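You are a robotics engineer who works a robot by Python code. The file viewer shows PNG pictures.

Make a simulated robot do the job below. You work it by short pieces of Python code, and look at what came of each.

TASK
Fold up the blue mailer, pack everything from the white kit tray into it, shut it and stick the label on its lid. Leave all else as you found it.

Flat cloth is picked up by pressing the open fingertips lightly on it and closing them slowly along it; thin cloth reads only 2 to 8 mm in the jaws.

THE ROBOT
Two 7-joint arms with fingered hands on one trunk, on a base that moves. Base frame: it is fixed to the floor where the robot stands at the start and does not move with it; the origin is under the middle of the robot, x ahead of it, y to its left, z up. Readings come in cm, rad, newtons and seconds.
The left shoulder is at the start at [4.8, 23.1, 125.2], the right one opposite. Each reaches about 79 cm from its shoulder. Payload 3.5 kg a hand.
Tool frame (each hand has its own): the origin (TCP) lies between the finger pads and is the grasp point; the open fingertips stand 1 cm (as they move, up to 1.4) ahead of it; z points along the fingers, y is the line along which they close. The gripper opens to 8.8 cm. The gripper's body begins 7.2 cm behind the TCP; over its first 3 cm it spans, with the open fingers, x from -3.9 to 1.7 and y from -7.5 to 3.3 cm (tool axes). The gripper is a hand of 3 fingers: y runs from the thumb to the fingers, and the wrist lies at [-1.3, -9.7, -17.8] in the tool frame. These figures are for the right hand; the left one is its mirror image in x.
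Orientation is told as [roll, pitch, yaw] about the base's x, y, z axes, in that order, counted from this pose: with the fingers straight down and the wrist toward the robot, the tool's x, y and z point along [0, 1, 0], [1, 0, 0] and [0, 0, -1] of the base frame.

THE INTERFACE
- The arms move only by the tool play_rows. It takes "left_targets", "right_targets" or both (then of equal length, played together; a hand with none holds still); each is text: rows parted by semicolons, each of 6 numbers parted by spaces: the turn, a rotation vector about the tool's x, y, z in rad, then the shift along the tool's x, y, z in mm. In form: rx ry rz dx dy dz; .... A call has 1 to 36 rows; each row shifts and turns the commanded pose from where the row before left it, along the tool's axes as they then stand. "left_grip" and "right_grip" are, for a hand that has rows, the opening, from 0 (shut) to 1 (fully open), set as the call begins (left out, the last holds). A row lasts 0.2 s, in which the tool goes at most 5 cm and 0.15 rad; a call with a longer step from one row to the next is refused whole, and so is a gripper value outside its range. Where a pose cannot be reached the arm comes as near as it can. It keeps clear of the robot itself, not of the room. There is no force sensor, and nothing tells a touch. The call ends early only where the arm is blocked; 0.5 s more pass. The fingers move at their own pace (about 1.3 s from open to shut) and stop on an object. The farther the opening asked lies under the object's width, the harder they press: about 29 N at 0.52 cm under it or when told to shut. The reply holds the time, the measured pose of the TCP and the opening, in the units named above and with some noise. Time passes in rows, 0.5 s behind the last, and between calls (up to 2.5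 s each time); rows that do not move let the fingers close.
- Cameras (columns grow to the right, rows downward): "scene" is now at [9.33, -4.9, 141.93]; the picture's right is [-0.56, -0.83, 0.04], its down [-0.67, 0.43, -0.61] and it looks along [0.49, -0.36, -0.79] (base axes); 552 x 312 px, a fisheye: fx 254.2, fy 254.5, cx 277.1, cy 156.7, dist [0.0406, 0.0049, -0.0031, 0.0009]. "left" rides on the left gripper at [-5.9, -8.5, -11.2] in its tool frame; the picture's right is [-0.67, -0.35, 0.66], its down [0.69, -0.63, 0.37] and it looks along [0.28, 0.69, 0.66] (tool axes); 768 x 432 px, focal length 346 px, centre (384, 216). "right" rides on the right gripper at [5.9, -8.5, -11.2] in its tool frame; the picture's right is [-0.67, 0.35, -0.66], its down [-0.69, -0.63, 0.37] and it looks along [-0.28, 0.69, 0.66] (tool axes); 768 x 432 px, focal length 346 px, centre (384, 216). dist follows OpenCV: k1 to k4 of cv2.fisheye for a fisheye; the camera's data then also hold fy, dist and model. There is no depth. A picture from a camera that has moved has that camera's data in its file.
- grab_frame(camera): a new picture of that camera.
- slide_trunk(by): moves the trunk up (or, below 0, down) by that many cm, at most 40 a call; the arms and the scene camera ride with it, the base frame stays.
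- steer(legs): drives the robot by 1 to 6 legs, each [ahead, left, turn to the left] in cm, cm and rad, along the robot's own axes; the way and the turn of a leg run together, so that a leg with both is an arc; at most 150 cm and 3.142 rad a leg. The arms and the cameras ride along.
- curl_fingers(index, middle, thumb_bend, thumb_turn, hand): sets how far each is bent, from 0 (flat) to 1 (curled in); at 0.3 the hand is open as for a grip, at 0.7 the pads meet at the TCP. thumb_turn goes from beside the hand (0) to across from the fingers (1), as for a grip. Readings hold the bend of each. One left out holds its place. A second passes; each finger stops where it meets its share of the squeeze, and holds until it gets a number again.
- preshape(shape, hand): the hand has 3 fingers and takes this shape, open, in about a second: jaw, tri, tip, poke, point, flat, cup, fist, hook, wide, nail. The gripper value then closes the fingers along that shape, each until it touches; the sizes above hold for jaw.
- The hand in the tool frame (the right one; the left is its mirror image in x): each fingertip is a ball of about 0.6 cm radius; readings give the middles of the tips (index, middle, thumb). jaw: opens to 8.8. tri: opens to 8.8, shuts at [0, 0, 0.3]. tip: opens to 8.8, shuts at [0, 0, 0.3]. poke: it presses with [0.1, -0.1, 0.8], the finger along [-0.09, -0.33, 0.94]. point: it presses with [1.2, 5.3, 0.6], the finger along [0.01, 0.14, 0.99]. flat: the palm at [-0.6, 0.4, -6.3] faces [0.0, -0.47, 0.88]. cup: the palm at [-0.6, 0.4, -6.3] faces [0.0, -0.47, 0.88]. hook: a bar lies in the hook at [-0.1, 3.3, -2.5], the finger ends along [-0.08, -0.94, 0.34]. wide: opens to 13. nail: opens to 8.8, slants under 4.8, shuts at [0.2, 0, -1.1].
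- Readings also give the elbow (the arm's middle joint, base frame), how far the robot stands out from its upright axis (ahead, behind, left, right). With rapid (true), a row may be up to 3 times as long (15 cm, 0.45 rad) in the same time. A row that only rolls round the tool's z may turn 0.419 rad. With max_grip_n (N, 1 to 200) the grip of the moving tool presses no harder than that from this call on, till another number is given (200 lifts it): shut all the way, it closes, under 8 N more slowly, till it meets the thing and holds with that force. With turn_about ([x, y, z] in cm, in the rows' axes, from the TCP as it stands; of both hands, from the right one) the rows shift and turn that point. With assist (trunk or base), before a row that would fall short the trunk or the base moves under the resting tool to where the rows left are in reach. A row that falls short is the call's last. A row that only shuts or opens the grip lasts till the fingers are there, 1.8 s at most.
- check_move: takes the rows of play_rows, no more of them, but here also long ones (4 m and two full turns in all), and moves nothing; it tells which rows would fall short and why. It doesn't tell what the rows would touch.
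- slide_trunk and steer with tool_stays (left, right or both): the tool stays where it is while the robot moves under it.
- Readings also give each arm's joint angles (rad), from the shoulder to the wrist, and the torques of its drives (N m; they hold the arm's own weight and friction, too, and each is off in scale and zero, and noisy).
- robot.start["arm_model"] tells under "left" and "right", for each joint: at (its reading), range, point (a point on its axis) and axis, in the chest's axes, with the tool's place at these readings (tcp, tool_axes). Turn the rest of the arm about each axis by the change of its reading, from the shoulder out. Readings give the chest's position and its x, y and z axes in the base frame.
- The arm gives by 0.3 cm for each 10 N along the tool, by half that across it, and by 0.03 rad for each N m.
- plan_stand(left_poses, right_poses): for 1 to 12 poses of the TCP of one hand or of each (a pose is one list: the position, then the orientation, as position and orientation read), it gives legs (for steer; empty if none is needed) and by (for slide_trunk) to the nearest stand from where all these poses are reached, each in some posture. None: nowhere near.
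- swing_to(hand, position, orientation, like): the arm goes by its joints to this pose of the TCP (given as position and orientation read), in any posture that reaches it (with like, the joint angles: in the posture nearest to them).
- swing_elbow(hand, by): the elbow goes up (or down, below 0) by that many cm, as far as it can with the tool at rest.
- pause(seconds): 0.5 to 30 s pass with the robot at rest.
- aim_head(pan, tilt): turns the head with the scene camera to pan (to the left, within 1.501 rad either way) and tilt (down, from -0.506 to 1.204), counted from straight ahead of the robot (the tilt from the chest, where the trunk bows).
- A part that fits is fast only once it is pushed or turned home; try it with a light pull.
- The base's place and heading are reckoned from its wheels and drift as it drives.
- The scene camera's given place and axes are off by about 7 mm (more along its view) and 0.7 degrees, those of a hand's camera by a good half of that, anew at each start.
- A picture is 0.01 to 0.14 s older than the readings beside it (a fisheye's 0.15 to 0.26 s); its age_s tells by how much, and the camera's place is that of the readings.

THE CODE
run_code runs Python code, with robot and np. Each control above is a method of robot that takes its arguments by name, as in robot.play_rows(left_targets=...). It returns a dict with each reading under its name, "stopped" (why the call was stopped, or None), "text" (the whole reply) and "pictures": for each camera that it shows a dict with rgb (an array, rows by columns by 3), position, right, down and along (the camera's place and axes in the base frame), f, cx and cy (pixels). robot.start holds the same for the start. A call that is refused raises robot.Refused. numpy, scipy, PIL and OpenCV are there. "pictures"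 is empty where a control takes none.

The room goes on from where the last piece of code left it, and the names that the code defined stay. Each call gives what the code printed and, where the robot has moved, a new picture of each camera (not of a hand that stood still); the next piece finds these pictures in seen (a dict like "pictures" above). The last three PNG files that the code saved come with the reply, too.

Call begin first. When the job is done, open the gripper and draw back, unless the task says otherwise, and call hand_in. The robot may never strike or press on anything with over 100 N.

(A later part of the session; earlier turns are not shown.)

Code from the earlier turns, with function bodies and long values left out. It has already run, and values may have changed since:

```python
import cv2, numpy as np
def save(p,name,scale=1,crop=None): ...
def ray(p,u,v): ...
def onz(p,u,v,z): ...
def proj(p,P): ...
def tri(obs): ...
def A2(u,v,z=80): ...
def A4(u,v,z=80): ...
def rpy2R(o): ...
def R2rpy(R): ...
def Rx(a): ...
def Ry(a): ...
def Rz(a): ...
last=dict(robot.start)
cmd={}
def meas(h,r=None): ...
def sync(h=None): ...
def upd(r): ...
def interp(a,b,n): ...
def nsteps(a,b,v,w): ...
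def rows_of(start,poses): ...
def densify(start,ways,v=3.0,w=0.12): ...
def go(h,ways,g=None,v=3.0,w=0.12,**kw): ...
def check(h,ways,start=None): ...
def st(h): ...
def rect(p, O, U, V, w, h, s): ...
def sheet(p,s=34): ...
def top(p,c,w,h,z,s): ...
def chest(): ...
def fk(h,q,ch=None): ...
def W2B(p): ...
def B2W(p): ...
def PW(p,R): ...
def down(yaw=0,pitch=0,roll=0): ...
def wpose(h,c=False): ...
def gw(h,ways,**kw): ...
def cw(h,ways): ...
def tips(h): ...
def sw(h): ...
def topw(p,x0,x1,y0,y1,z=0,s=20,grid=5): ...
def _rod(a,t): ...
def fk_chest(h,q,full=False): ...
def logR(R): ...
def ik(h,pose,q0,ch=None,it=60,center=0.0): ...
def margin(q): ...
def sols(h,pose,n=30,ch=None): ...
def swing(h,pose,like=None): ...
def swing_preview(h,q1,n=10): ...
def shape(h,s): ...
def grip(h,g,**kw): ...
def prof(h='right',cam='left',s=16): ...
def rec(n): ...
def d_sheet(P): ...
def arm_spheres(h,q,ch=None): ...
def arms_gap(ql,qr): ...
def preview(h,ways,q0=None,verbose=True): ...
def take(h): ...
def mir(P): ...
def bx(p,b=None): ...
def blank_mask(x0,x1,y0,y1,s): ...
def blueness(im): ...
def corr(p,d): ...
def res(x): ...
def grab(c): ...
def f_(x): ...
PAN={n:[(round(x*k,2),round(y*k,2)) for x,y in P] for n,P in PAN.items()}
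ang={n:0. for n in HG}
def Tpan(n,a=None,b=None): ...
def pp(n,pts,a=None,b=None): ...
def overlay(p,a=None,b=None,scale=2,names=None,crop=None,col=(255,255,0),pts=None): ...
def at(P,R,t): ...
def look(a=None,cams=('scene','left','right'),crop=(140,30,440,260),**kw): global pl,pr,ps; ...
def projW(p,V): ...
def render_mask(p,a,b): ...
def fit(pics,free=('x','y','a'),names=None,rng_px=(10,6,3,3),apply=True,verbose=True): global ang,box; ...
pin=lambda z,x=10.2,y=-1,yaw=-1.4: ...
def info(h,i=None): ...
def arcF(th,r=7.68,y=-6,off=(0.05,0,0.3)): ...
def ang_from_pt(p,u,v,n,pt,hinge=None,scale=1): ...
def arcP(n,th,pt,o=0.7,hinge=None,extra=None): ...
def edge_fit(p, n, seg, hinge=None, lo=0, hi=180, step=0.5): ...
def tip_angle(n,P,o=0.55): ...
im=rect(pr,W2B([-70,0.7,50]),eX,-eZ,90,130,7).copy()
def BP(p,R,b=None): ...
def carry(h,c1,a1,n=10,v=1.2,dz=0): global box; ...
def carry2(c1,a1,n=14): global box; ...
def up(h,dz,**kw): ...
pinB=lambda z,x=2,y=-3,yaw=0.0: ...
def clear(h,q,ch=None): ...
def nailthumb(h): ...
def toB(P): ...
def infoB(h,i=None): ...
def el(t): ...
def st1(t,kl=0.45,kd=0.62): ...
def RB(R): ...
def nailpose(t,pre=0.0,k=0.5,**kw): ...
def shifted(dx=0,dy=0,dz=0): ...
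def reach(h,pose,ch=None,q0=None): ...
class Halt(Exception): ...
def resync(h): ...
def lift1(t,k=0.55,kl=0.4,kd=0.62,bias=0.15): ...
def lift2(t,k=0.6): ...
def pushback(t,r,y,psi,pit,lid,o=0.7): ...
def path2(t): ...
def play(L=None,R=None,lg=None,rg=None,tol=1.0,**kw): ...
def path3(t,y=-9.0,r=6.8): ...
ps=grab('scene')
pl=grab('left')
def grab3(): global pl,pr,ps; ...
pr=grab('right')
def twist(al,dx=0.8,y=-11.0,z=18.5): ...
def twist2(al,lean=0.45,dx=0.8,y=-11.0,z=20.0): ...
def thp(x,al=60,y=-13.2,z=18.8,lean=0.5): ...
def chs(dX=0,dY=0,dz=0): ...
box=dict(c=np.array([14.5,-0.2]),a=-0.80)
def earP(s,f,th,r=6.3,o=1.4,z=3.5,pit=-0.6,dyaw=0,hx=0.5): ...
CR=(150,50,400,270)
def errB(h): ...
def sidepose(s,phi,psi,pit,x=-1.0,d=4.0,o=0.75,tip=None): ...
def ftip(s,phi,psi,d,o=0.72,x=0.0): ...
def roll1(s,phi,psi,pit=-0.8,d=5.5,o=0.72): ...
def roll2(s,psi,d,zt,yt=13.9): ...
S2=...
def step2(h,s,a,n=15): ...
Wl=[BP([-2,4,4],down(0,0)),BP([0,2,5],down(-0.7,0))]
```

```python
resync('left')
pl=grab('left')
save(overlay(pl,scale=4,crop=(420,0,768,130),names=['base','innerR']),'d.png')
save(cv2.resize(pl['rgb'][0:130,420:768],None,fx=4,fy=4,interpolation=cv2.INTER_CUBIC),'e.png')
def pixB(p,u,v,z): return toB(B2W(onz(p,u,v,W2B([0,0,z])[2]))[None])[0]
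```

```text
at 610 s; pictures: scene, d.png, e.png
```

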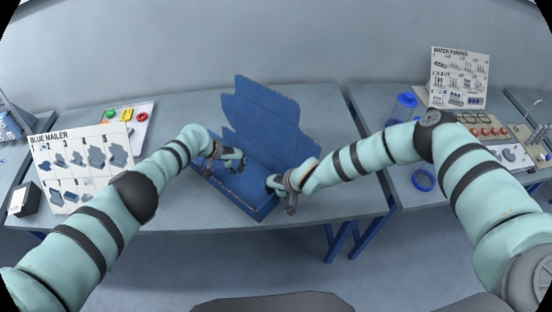

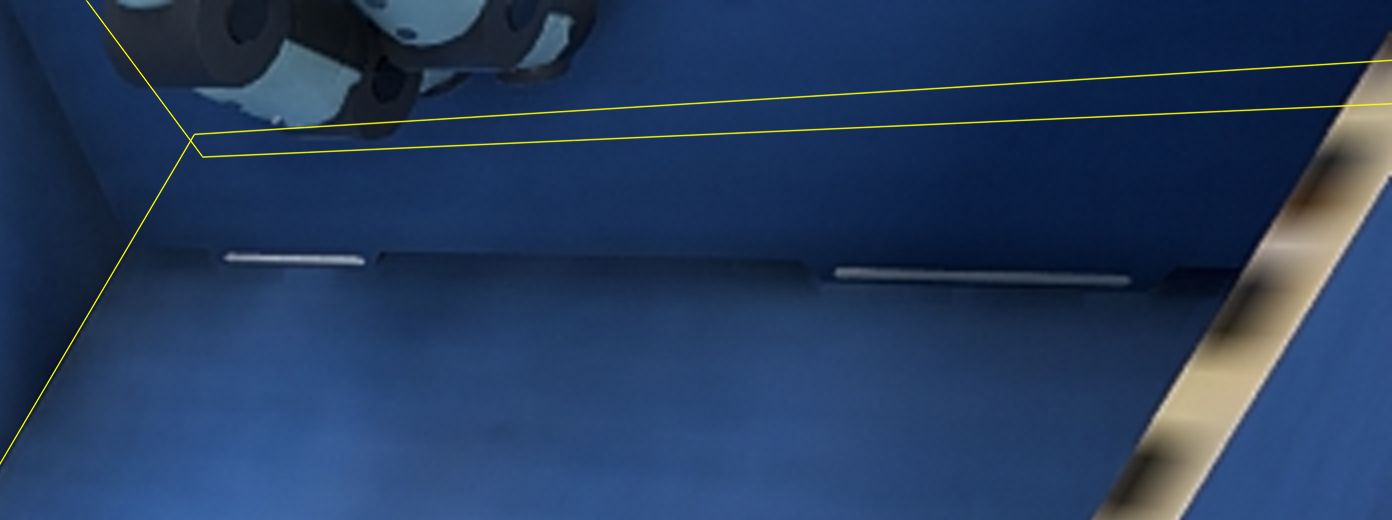

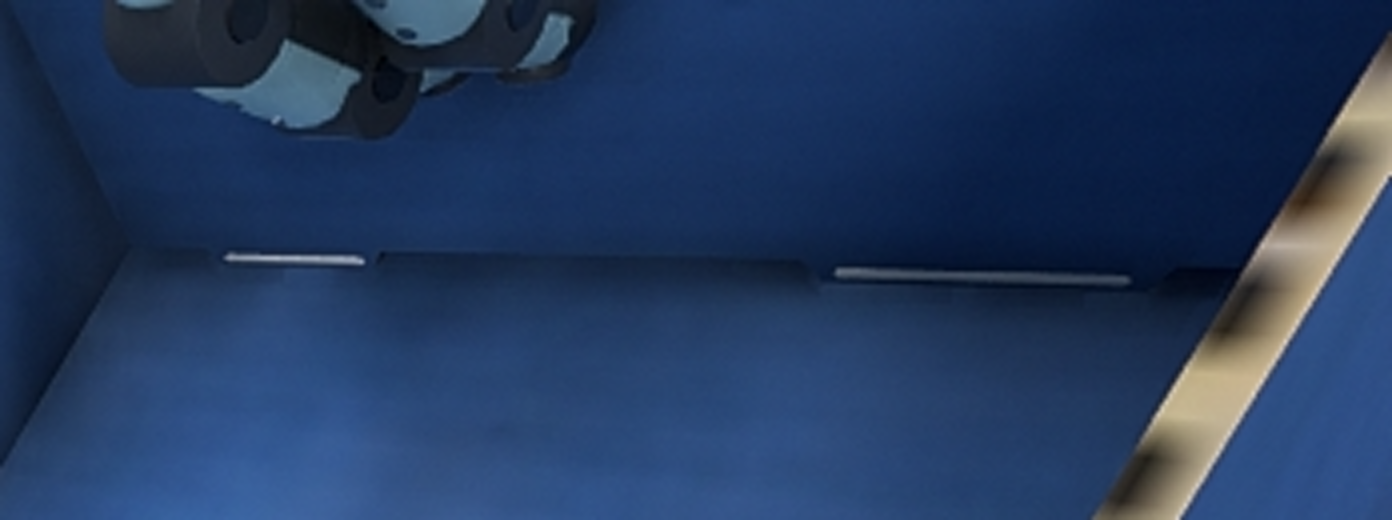

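```python
for u,v in ((226,258),(362,262),(838,273),(1128,281)):
    print(pixB(pl,420+u/4-0.375,v/4-0.375,0.42).round(2))
print(pixB(pl,297,367,0.32).round(2),pixB(pl,315,407,0.32).round(2), pixB(pl,449,68,0.32).round(2))
infoB('right'); print(last['right_gripper_width'],last['right_bend'])
```

```text
[  5.84 -10.53   0.42]
[  3.22 -10.53   0.42]
[ -3.13 -10.57   0.42]
[ -5.72 -10.57   0.42]
[ 5.93 12.37  0.32] [ 2.72 12.58  0.32] [  8.2  -10.24   0.32]
right errB [-0.1   0.14  0.08] tipB [[-0.34, -11.15, 3.83], [0.83, -10.93, 3.9], [0.07, -13.66, 3.94]] tq [13.36, 4.02, 3.13, -0.3, -0.12, -0.07, 0.02]
1.83 [0.63, 0.62, 0.63, 1.0]
at 610 s; pictures: none, as the robot has not moved
```

```python
def tabs():
    global pl
    pl=grab('left'); return cv2.resize(pl['rgb'][0:130,420:768],None,fx=4,fy=4,interpolation=cv2.INTER_CUBIC)
gw('right',[BP([0,-12.1,4.0],down(np.pi/2,0))],v=0.6)
grip('right',0.34,max_grip_n=200); infoB('right')
for z in (3.4,2.9,2.5):
    gw('right',[BP([0,-12.0,z],down(np.pi/2,-0.1))],v=0.5); infoB('right')
    if errB('right')[2]>0.35: break
A=tabs()
gw('right',[BP([0,-12.1,z],down(np.pi/2,-0.1))],g=0.0,v=0.5); grip('right',0.0); infoB('right'); print(last['right_gripper_width'],last['right_bend'])
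save(np.vstack([A,tabs()]),'d.png')
```

```text
right errB [-0.23  0.03  0.11] tipB [[-0.77, -10.12, 3.81], [0.63, -9.91, 3.83], [-0.25, -14.18, 3.81]] tq [14.07, 4.49, 4.04, 0.32, -0.2, 0.1, 0.1]
right errB [-0.21  0.02  0.11] tipB [[-0.75, -10.0, 3.4], [0.65, -9.81, 3.44], [-0.23, -14.06, 3.01]] tq [13.56, 3.47, 4.32, 0.86, -0.19, 0.13, 0.07]
right errB [-0.15  0.03  0.13] tipB [[-0.69, -9.99, 2.92], [0.71, -9.79, 2.96], [-0.17, -14.04, 2.53]] tq [13.47, 4.06, 4.37, 1.26, -0.19, 0.08, 0.06]
right errB [-0.16 -0.02  0.15] tipB [[-0.61, -9.94, 2.61], [0.7, -9.84, 2.58], [-0.18, -14.09, 2.14]] tq [12.63, 4.49, 3.95, 1.48, -0.16, 0.08, 0.09]
right errB [-0.21  0.13 -0.03] tipB [[-0.55, -10.97, 2.32], [0.65, -10.91, 2.41], [-0.08, -12.6, 2.38]] tq [14.34, 3.58, 4.42, 1.15, -0.11, 0.13, 0.08]
1.28 [0.69, 0.67, 0.65, 1.0]
at 617 s; pictures: scene, right, d.png
```

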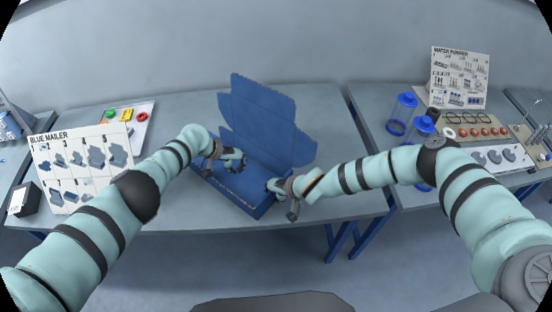

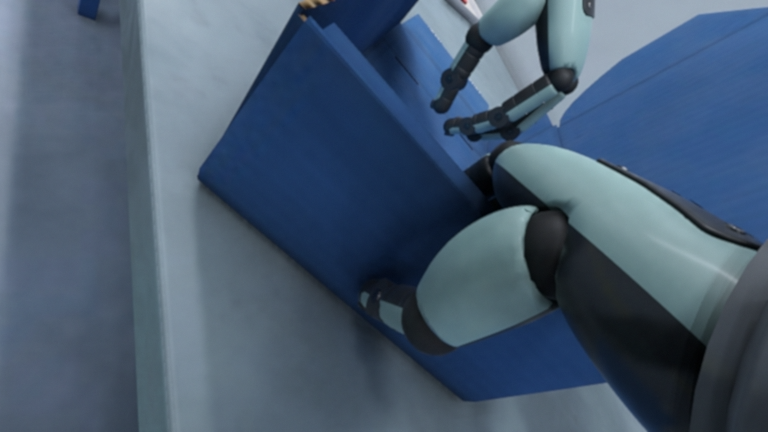

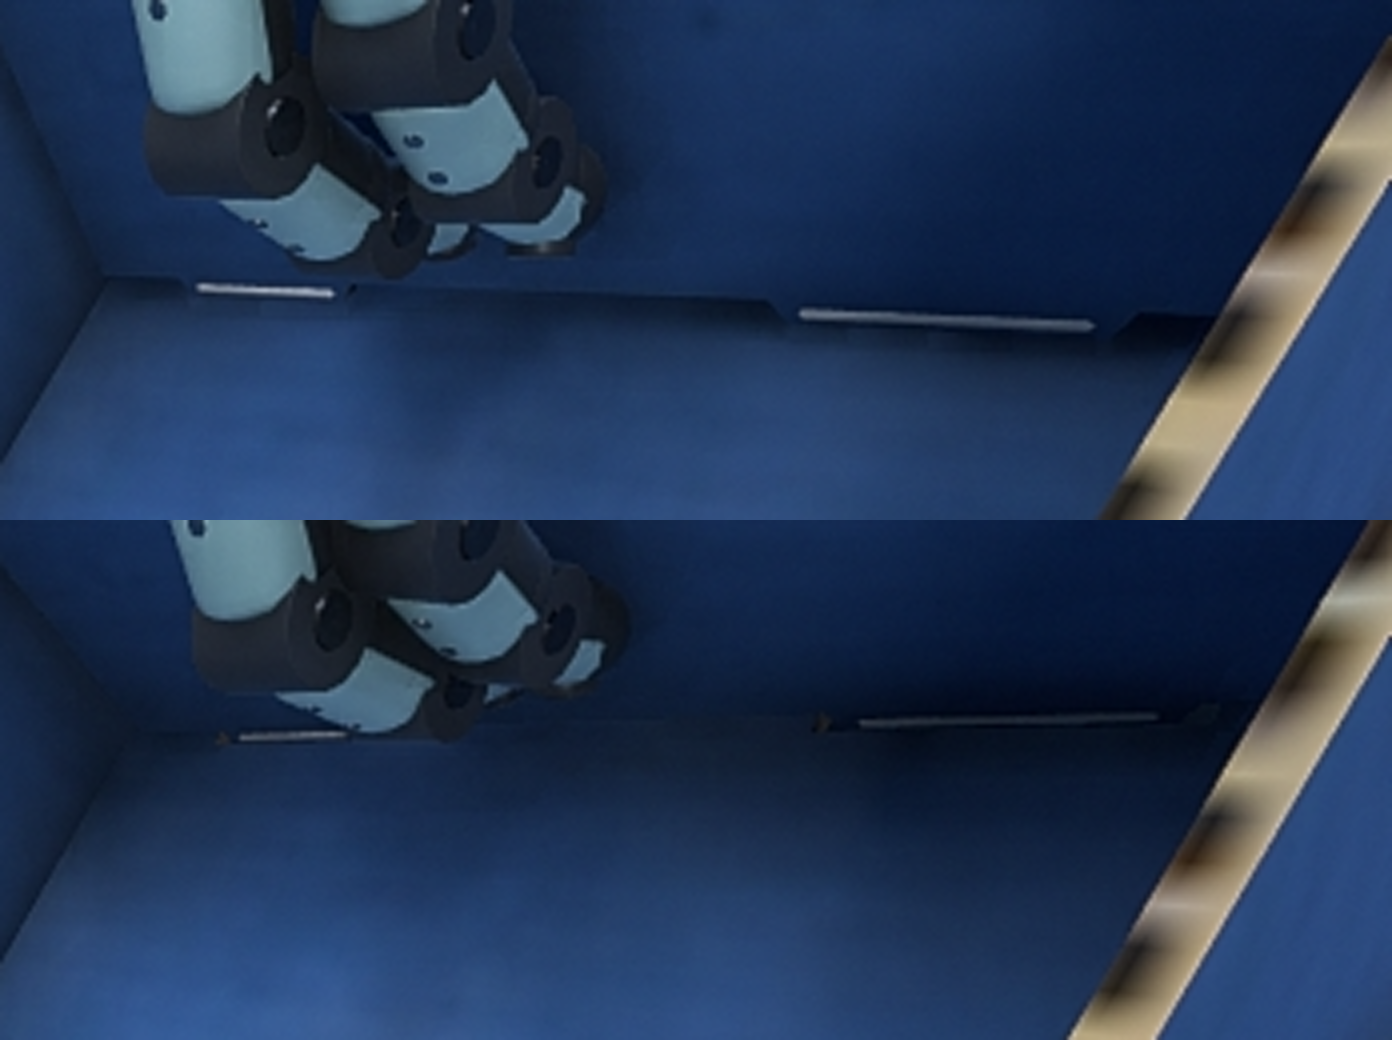

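```python
grip('right',0.4); infoB('right')
A=tabs()
up('right',9,v=2)
B=tabs()
look(crop=CR,cams=())
fit([ps,pr],free=('x','y','a','back','lid'),names=[n for n in PAN if n not in('bearR','fearR','innerR')],rng_px=(14,10,6,3,3))
look(crop=CR,cams=('scene','right'))
save(np.vstack([A,B]),'d.png')
```

```text
right errB [-0.2   0.12 -0.01] tipB [[-0.75, -9.65, 2.38], [0.67, -9.71, 2.45], [-0.14, -14.32, 2.11]] tq [13.82, 3.85, 4.1, 1.12, -0.14, 0.13, 0.07]
fit [15.94  1.03] -0.7846 {'back': np.float64(88.4), 'lid': np.float64(-2.0)} n 379 med 0.3
at 620 s; pictures: scene, right, a.png, c.png, d.png
```

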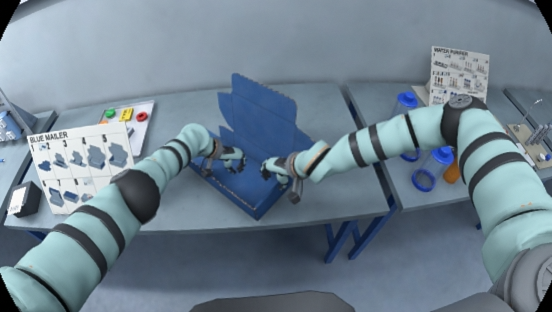

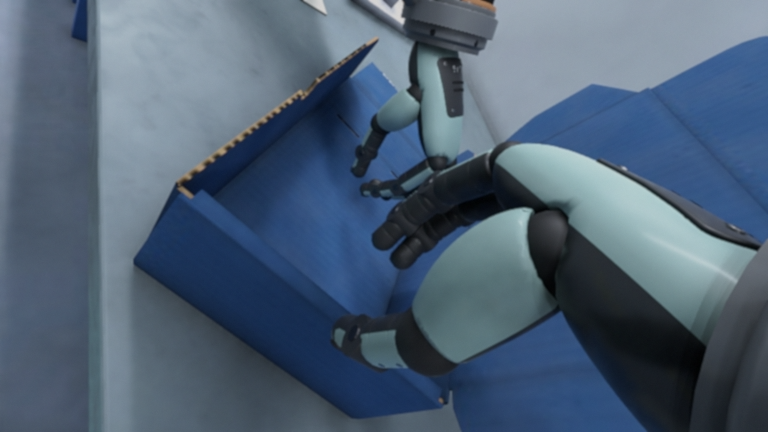

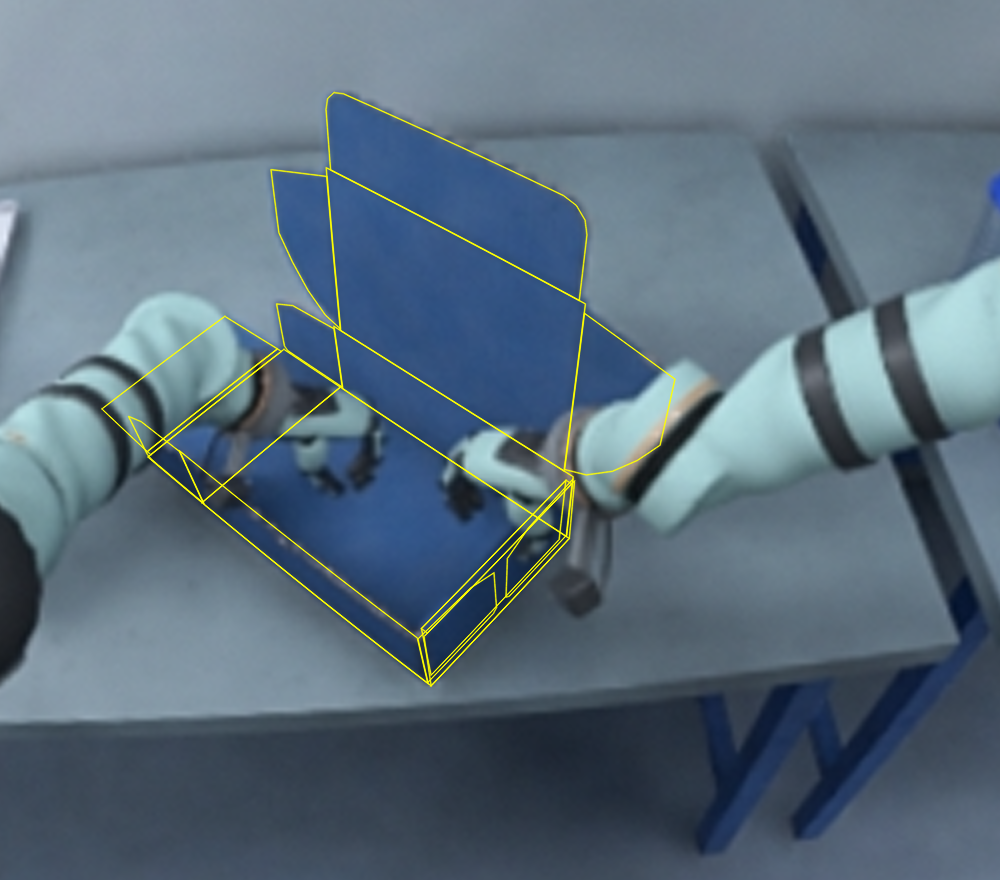

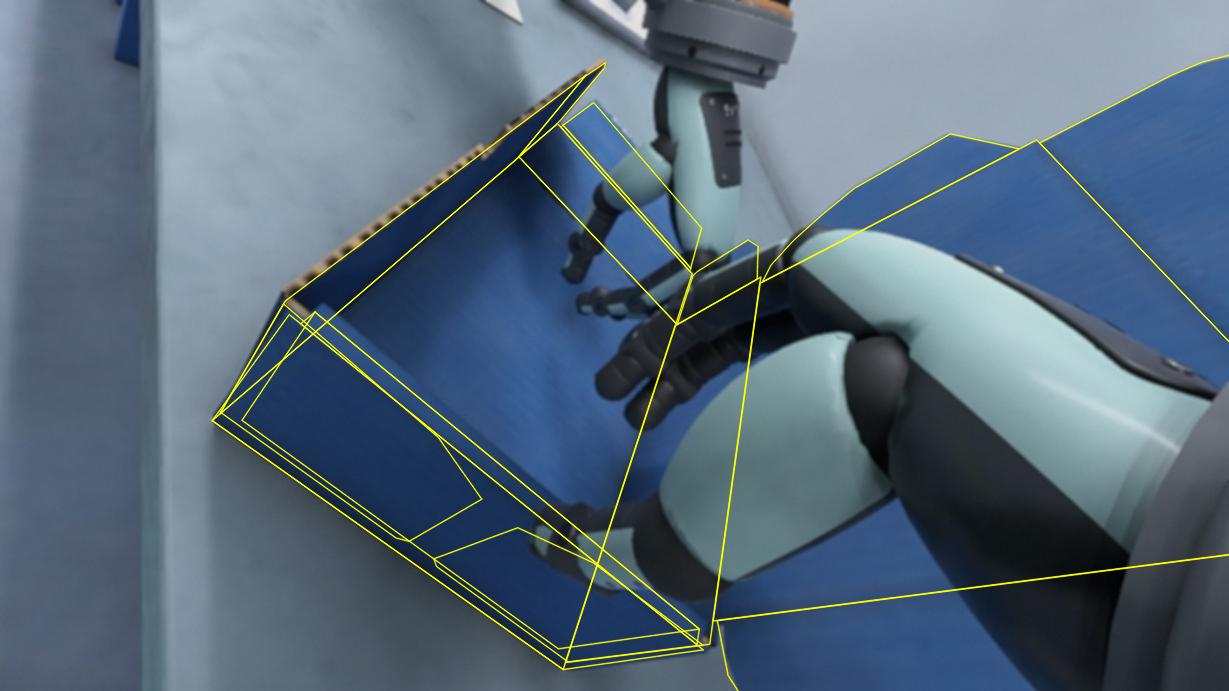

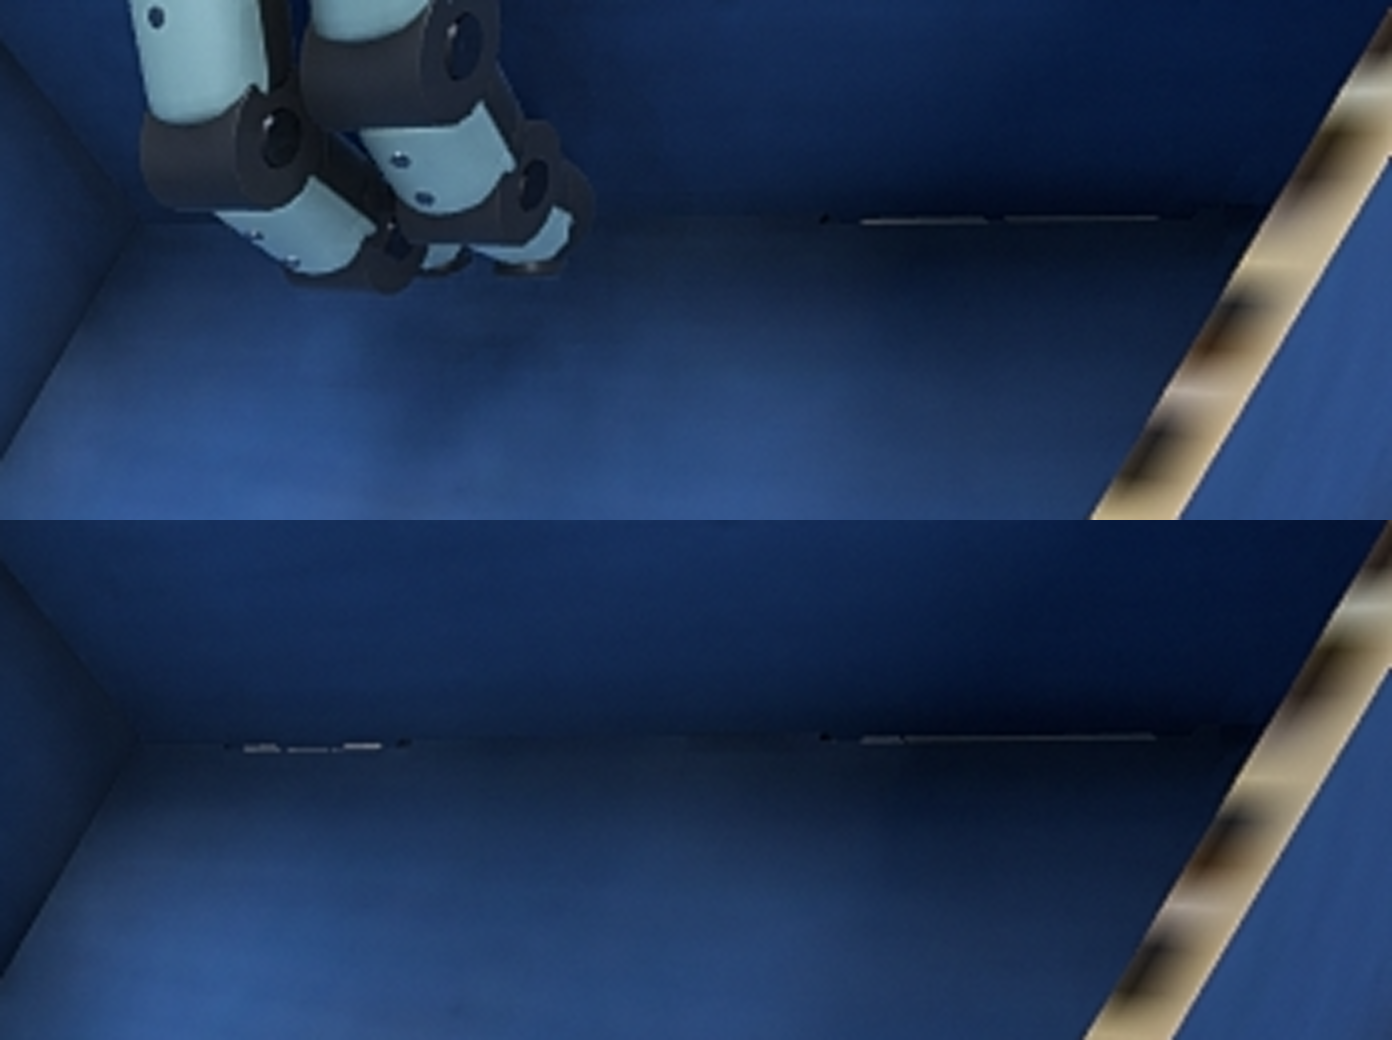

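```python
def mk(c,a): return dict(c=np.array(c,float),a=a)
def chk(h,seq,q0=None,ch=None):
    q=np.array(last[h+'_joint angles'] if q0 is None else q0); out=[]
    for P in seq:
        q,ep,er,_=ik(h,PW(*P),q,ch,it=80,center=0.03); out.append('%.1f/%.2f'%(ep,margin(q)))
    print(h,out,q.round(2),{k:float(v) for k,v in clear(h,q,ch).items()}); return q
bs=[mk(box['c']+(np.array([15.5,-8])-box['c'])*t,box['a']+(0.8-box['a'])*t) for t in np.linspace(0,1,7)]
print([round(b['a'],2) for b in bs])
chk('left',[BP([-8.55,9,5.2],down(0,0),b) for b in bs])
chk('right',[BP([0,-12.8,5.0],down(np.pi/2,0),b) for b in bs])
chk('right',[BP([-8.55,-9,5.2],down(0,0),b) for b in bs[::-1]])
```

```text
[np.float64(-0.78), np.float64(-0.52), np.float64(-0.26), np.float64(0.01), np.float64(0.27), np.float64(0.54), np.float64(0.8)]
left ['0.0/0.90', '0.0/1.00', '0.0/0.93', '0.0/0.79', '0.0/0.62', '0.0/0.42', '0.0/0.21'] [ 0.82 -0.19 -1.04  0.91  0.68 -2.04  2.61] {'sheet': 35.7, 'table': 10.0, 'jars': 35.4, 'wall': 64.7}
right ['0.0/1.00', '0.0/1.00', '0.0/0.80', '2.1/0.02', '6.4/0.02', '11.6/0.02', '16.1/0.02'] [ 1.19  0.26  0.21  0.05  0.9  -1.78 -1.79] {'sheet': 56.2, 'table': 13.7, 'jars': 18.6, 'wall': 47.9}
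right ['0.0/0.54', '0.0/0.74', '0.0/1.05', '0.0/0.87', '0.0/0.67', '0.0/0.46', '0.0/0.26'] [ 0.75 -0.14 -0.97  1.    0.6  -2.05  2.55] {'sheet': 22.5, 'table': 10.0, 'jars': 38.8, 'wall': 64.2}
at 620 s; pictures: none, as the robot has not moved
```

```python
Wl=[BP([-2,4,8],down(-0.2,0)),BP([-3,6,11.5],down(0,0)),BP([-8.7,10.5,11],down(0,0))]
Wr=[BP([-2,-12,13],down(1.0,0)),BP([-8.7,-9,12],down(0,0))]
preview('left',Wl); gw('left',Wl,g=0.35,v=3,w=0.1)
preview('right',Wr); print(cw('right',Wr))
gw('right',Wr,g=0.35,v=3)
look(crop=CR,cams=())
fit([ps,pr,pl],free=('x','y','a','back','lid','front'),names=[n for n in PAN if n not in('bearR','fearR','innerR')])
look(crop=CR)
```

```text
left preview {'sheet': 8.5, 'table': 11.1, 'jars': 56.7, 'wall': 49.7} gap 11.3 ikerr 0.02 margin 0.58 q [ 1.04  0.72 -1.29  1.09  1.75 -0.67 -0.18]
right preview {'sheet': 24.1, 'table': 16.8, 'jars': 28.9, 'wall': 61.3} gap 2.7 ikerr 0.02 margin 0.02 q [ 1.17  0.07 -1.42  1.24  1.39 -2.18  2.98]
every row is in reach
right fingertips at the last pose, as now bent (base frame): [[57.1, -38.2, 91.8], [56.5, -39.4, 91.8], [52.8, -36.3, 91.9]]
fit [16.02  1.17] -0.784 {'back': np.float64(86.8), 'lid': np.float64(-0.1), 'front': np.float64(87.2)} n 338 med 0.21
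at 626 s; pictures: scene, right, left, a.png, b.png, c.png
```

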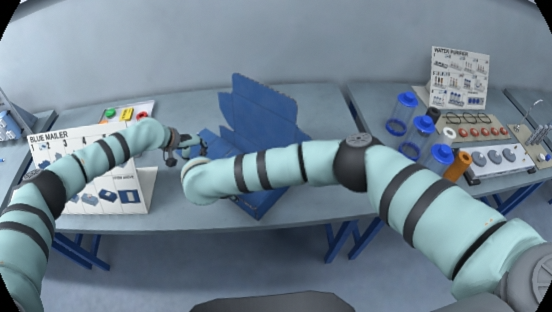

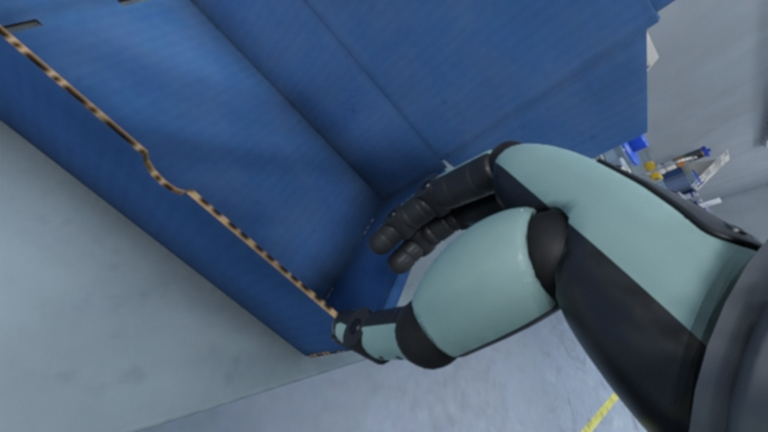

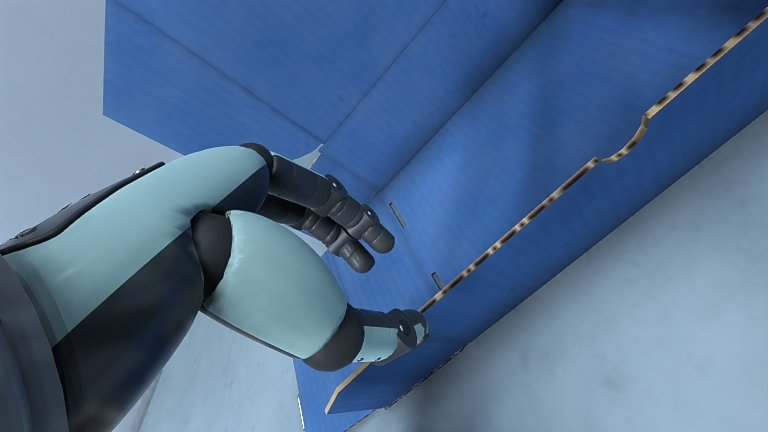

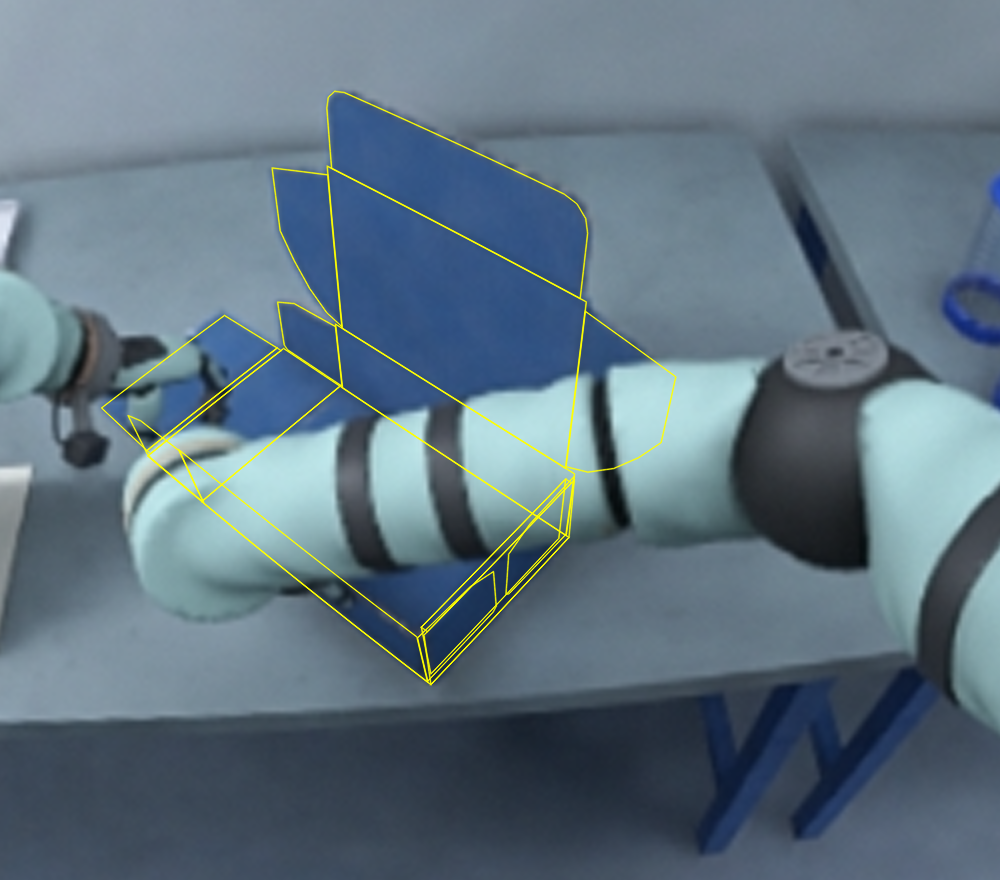

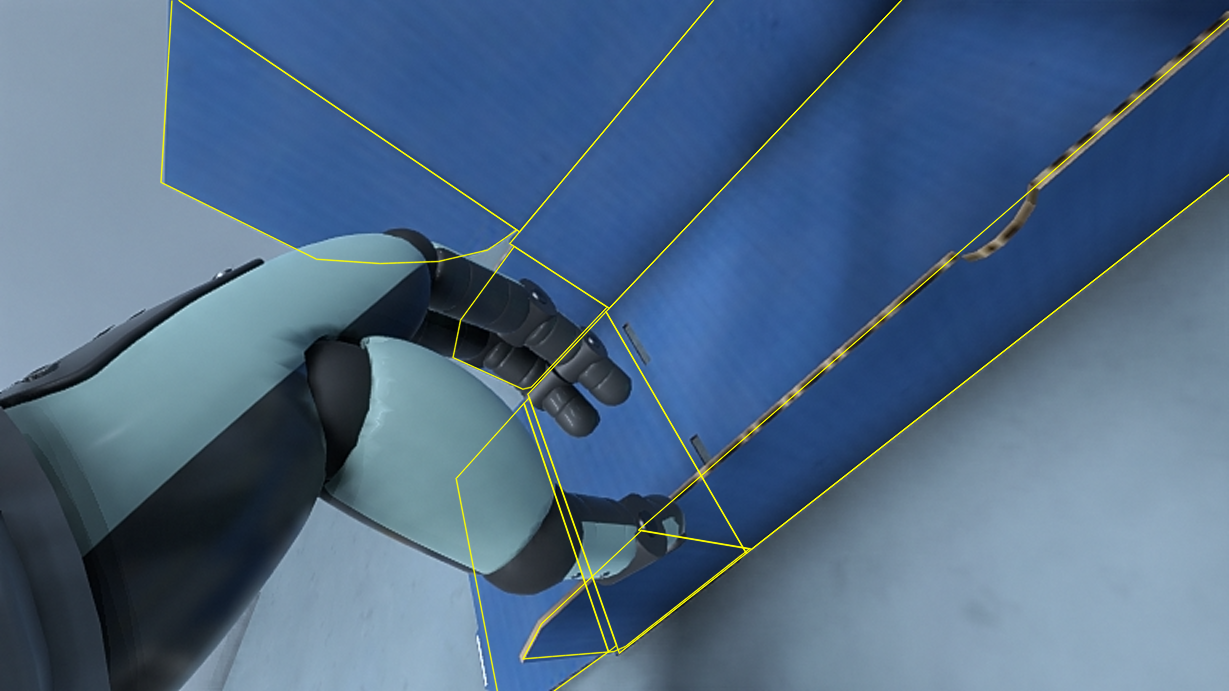

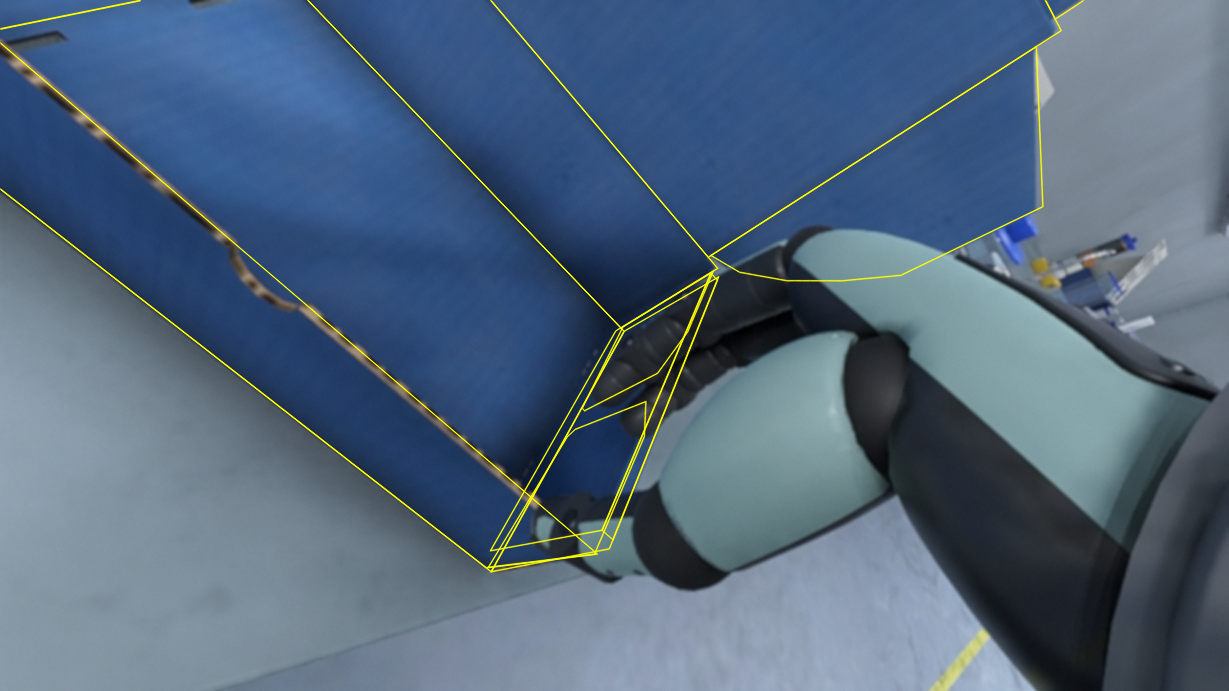

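```python
def both(Lw,Rw,lg=None,rg=None,v=2.0,w=0.08,**kw):
    if isinstance(Lw,tuple): Lw=[Lw]
    if isinstance(Rw,tuple): Rw=[Rw]
    return play(L=densify(cmd['left'],[PW(*a) for a in Lw],v,w),R=densify(cmd['right'],[PW(*a) for a in Rw],v,w),lg=lg,rg=rg,**kw)
both(BP([-8.7,10.5,5.2],down(0,0)),BP([-8.7,-9,5.2],down(0,0)),v=1.5)
play(L=[cmd['left']],R=[cmd['right']],lg=0.0,rg=0.0,max_grip_n=10); infoB('left'); infoB('right')
carry2((16,-5),0.0,n=16); sw('left'); sw('right')
carry2((15.2,-8.5),0.8,n=16); sw('left'); sw('right')
look(crop=CR,cams=())
fit([ps,pr,pl],free=('x','y','a','back','lid','front'),names=[n for n in PAN if n not in('bearR','fearR','innerR')])
look(crop=CR)
```

```text
left errB [-0.08  0.09  0.09] tipB [[-8.56, 9.95, 4.99], [-8.4, 11.45, 5.01], [-9.78, 10.56, 5.15]] tq [13.46, 2.71, 4.59, 1.57, 0.18, 0.18, 0.0]
right errB [-0.21 -0.07  0.23] tipB [[-8.38, -8.65, 5.17], [-8.32, -9.99, 5.0], [-9.51, -9.04, 5.16]] tq [13.23, 0.63, 3.54, 1.56, -0.36, -0.16, 0.15]
left W [7.14 5.61 5.36] rpy [0.009 0.005 0.001] err [-0.16  0.11  0.16] ang 0.01 w 0.03 bend [0.7, 0.71, 0.69, 1.0] q [ 0.75  0.51 -1.17  1.53  0.63 -1.37  1.69]
right W [  7.2  -14.11   5.48] rpy [-0.004  0.005  0.002] err [-0.1  -0.11  0.28] ang 0.007 w 0.04 bend [0.71, 0.7, 0.7, 1.0] q [ 1.19  0.62 -1.8   1.58  0.74 -1.12  2.13]
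left W [ 1.3  -7.52  5.29] rpy [ 0.013 -0.003  0.794] err [-0.31 -0.09  0.09] ang 0.015 w 0.03 bend [0.7, 0.71, 0.69, 1.0] q [ 0.72 -0.17 -1.    1.05  0.64 -2.16  2.63]
right W [ 15.4  -20.96   5.41] rpy [0.001 0.004 0.797] err [-0.19  0.05  0.21] ang 0.005 w 0.04 bend [0.71, 0.7, 0.7, 1.0] q [ 1.39  0.57 -2.3   1.01  0.45  0.26  1.36]
fit [14.8  -8.54] 0.8255 {'back': np.float64(86.5), 'lid': np.float64(0.4), 'front': np.float64(89.9)} n 344 med 0.42
at 637 s; pictures: scene, right, left, a.png, b.png, c.png
```

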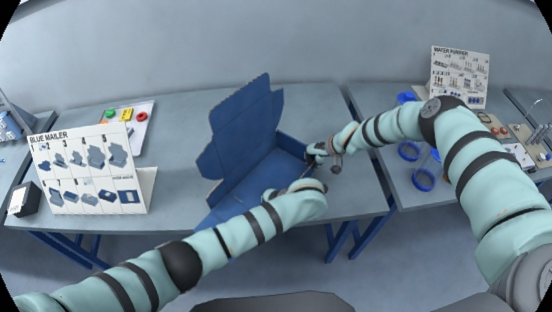

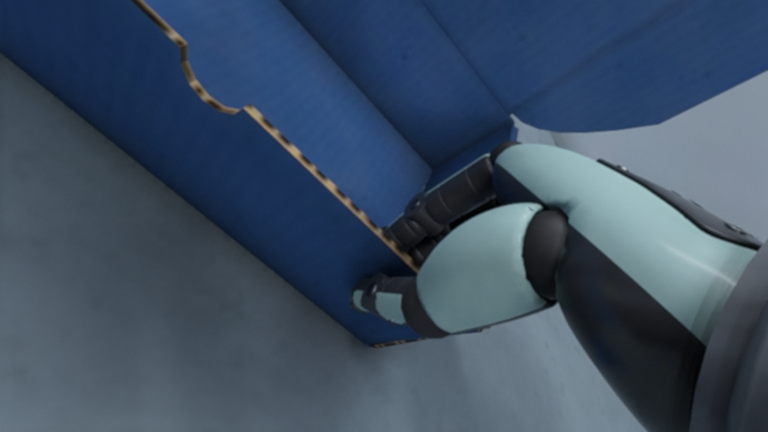

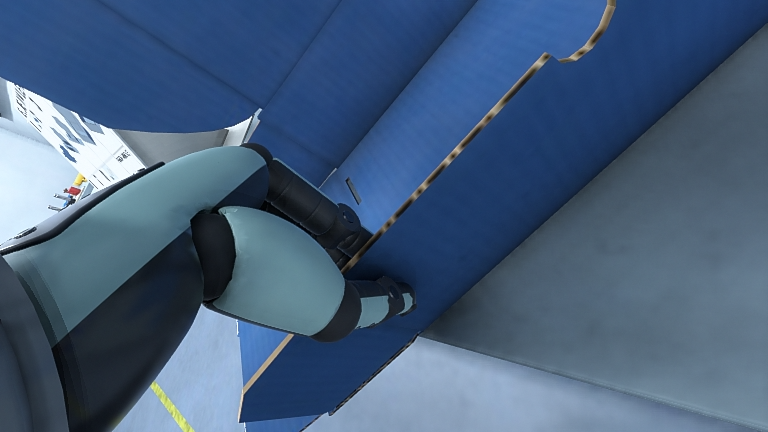

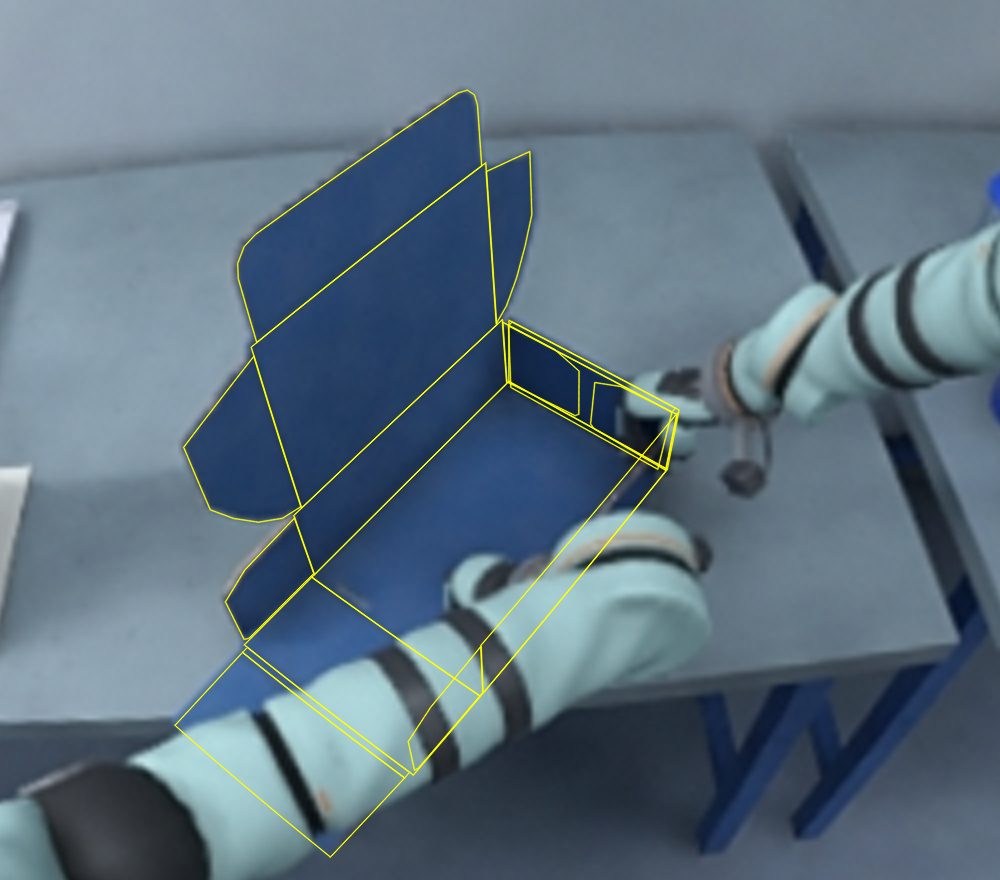

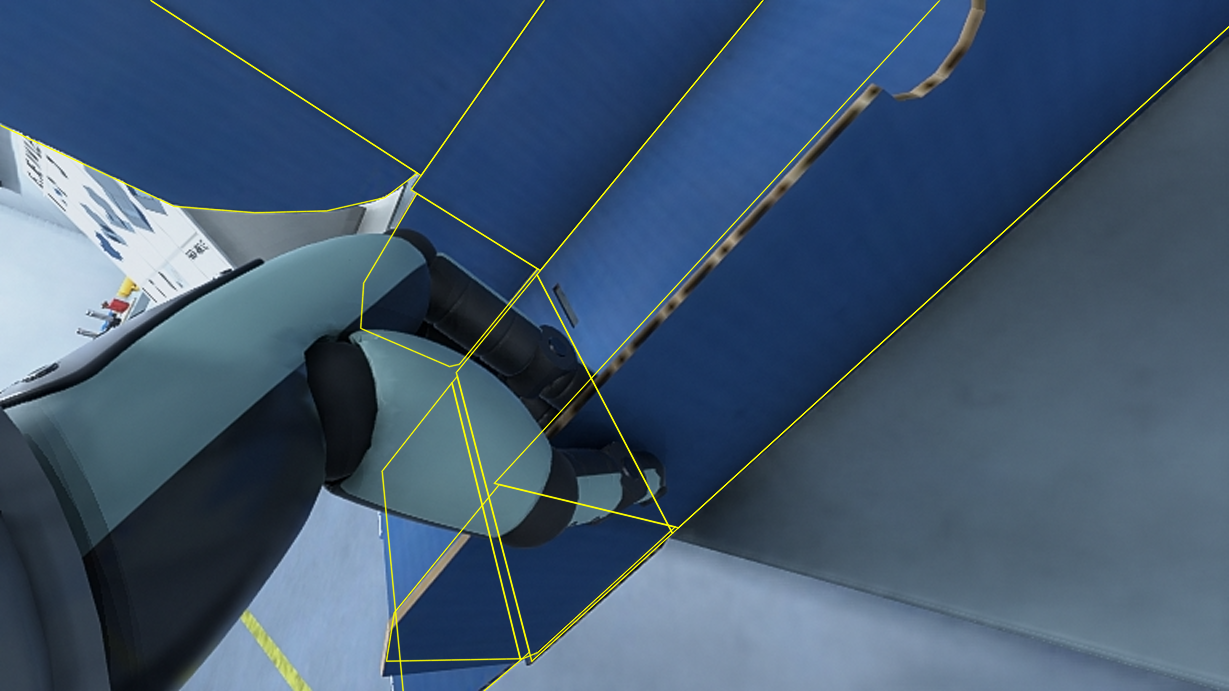

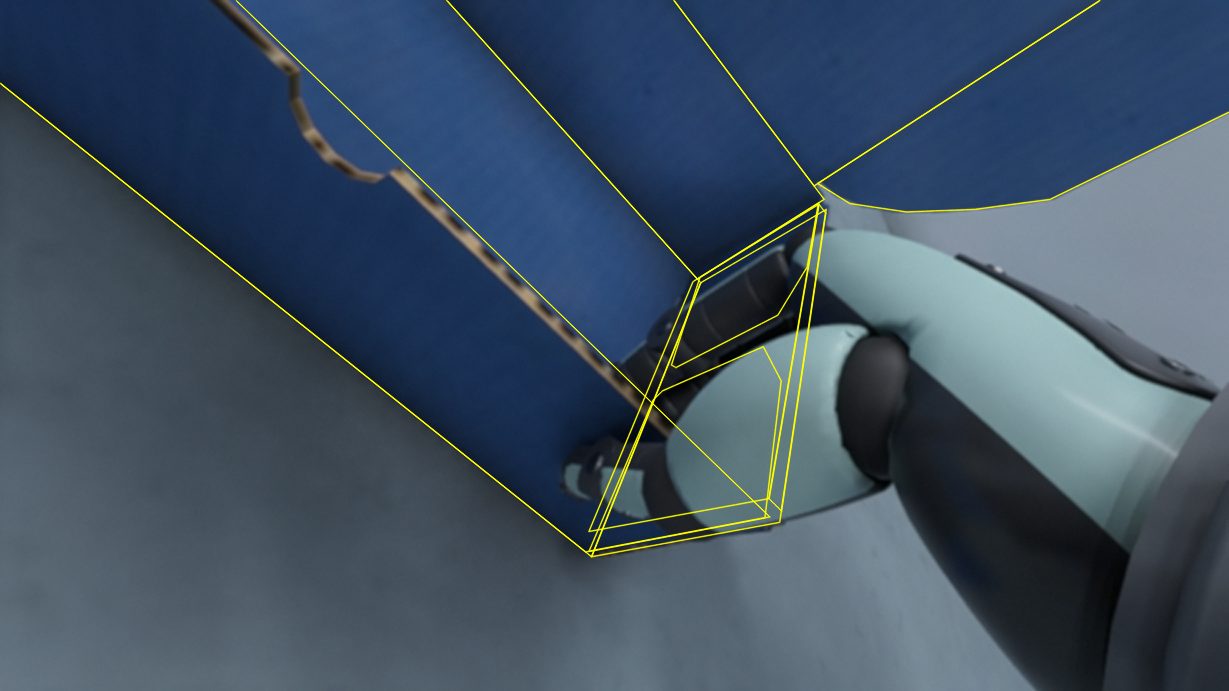

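```python
play(L=[cmd['left']],R=[cmd['right']],lg=0.3,rg=0.3,max_grip_n=200)
both(BP([-8.7,10.5,12],down(0,0)),BP([-8.7,-9,11],down(0,0)),v=2.5)
ang['front']=87.5
L90=down(-np.pi/2,-0.6)
Wl=[BP([-6,18,14],down(-0.8,-0.2)),BP([2,27,12],L90),BP([12,27,9],L90),earP(1,1,-20,hx=0.25)]
q=preview('left',Wl+[earP(1,1,t) for t in (0,45,90,135)]); print(cw('left',Wl))
Wr=[BP([0,-3,11],down(0,0)),BP([2.5,-2,3],down(0,0)),BP([3.8,-2,2.2],down(0,0))]
preview('right',Wr)
```

```text
left preview {'sheet': 9.6, 'table': 6.0, 'jars': 37.6, 'wall': 60.5} gap 5.5 ikerr 3.97 margin 0.02 q [ 0.81  0.51 -1.51  1.16 -1.32 -0.44  2.71]
left hand would fall short: row 3, 4 (row 3: joint 7 at its end (1 is at the shoulder); short by 0.6 cm and 0.0 rad; another posture of the arm reaches the last pose; with assist the robot looks for a place from which the rows are in reach)
left fingertips at the last pose, as now bent (base frame): [[59.0, -25.5, 84.4], [59.6, -24.2, 84.4], [56.2, -23.6, 82.3]]
right preview {'sheet': 36.0, 'table': 7.8, 'jars': 26.5, 'wall': 49.8} gap -5.8 ikerr 2.83 margin 0.02 q [ 1.19 -0.02 -2.55  0.13  0.18  0.6   1.87]
at 640 s; pictures: scene, right, left
```

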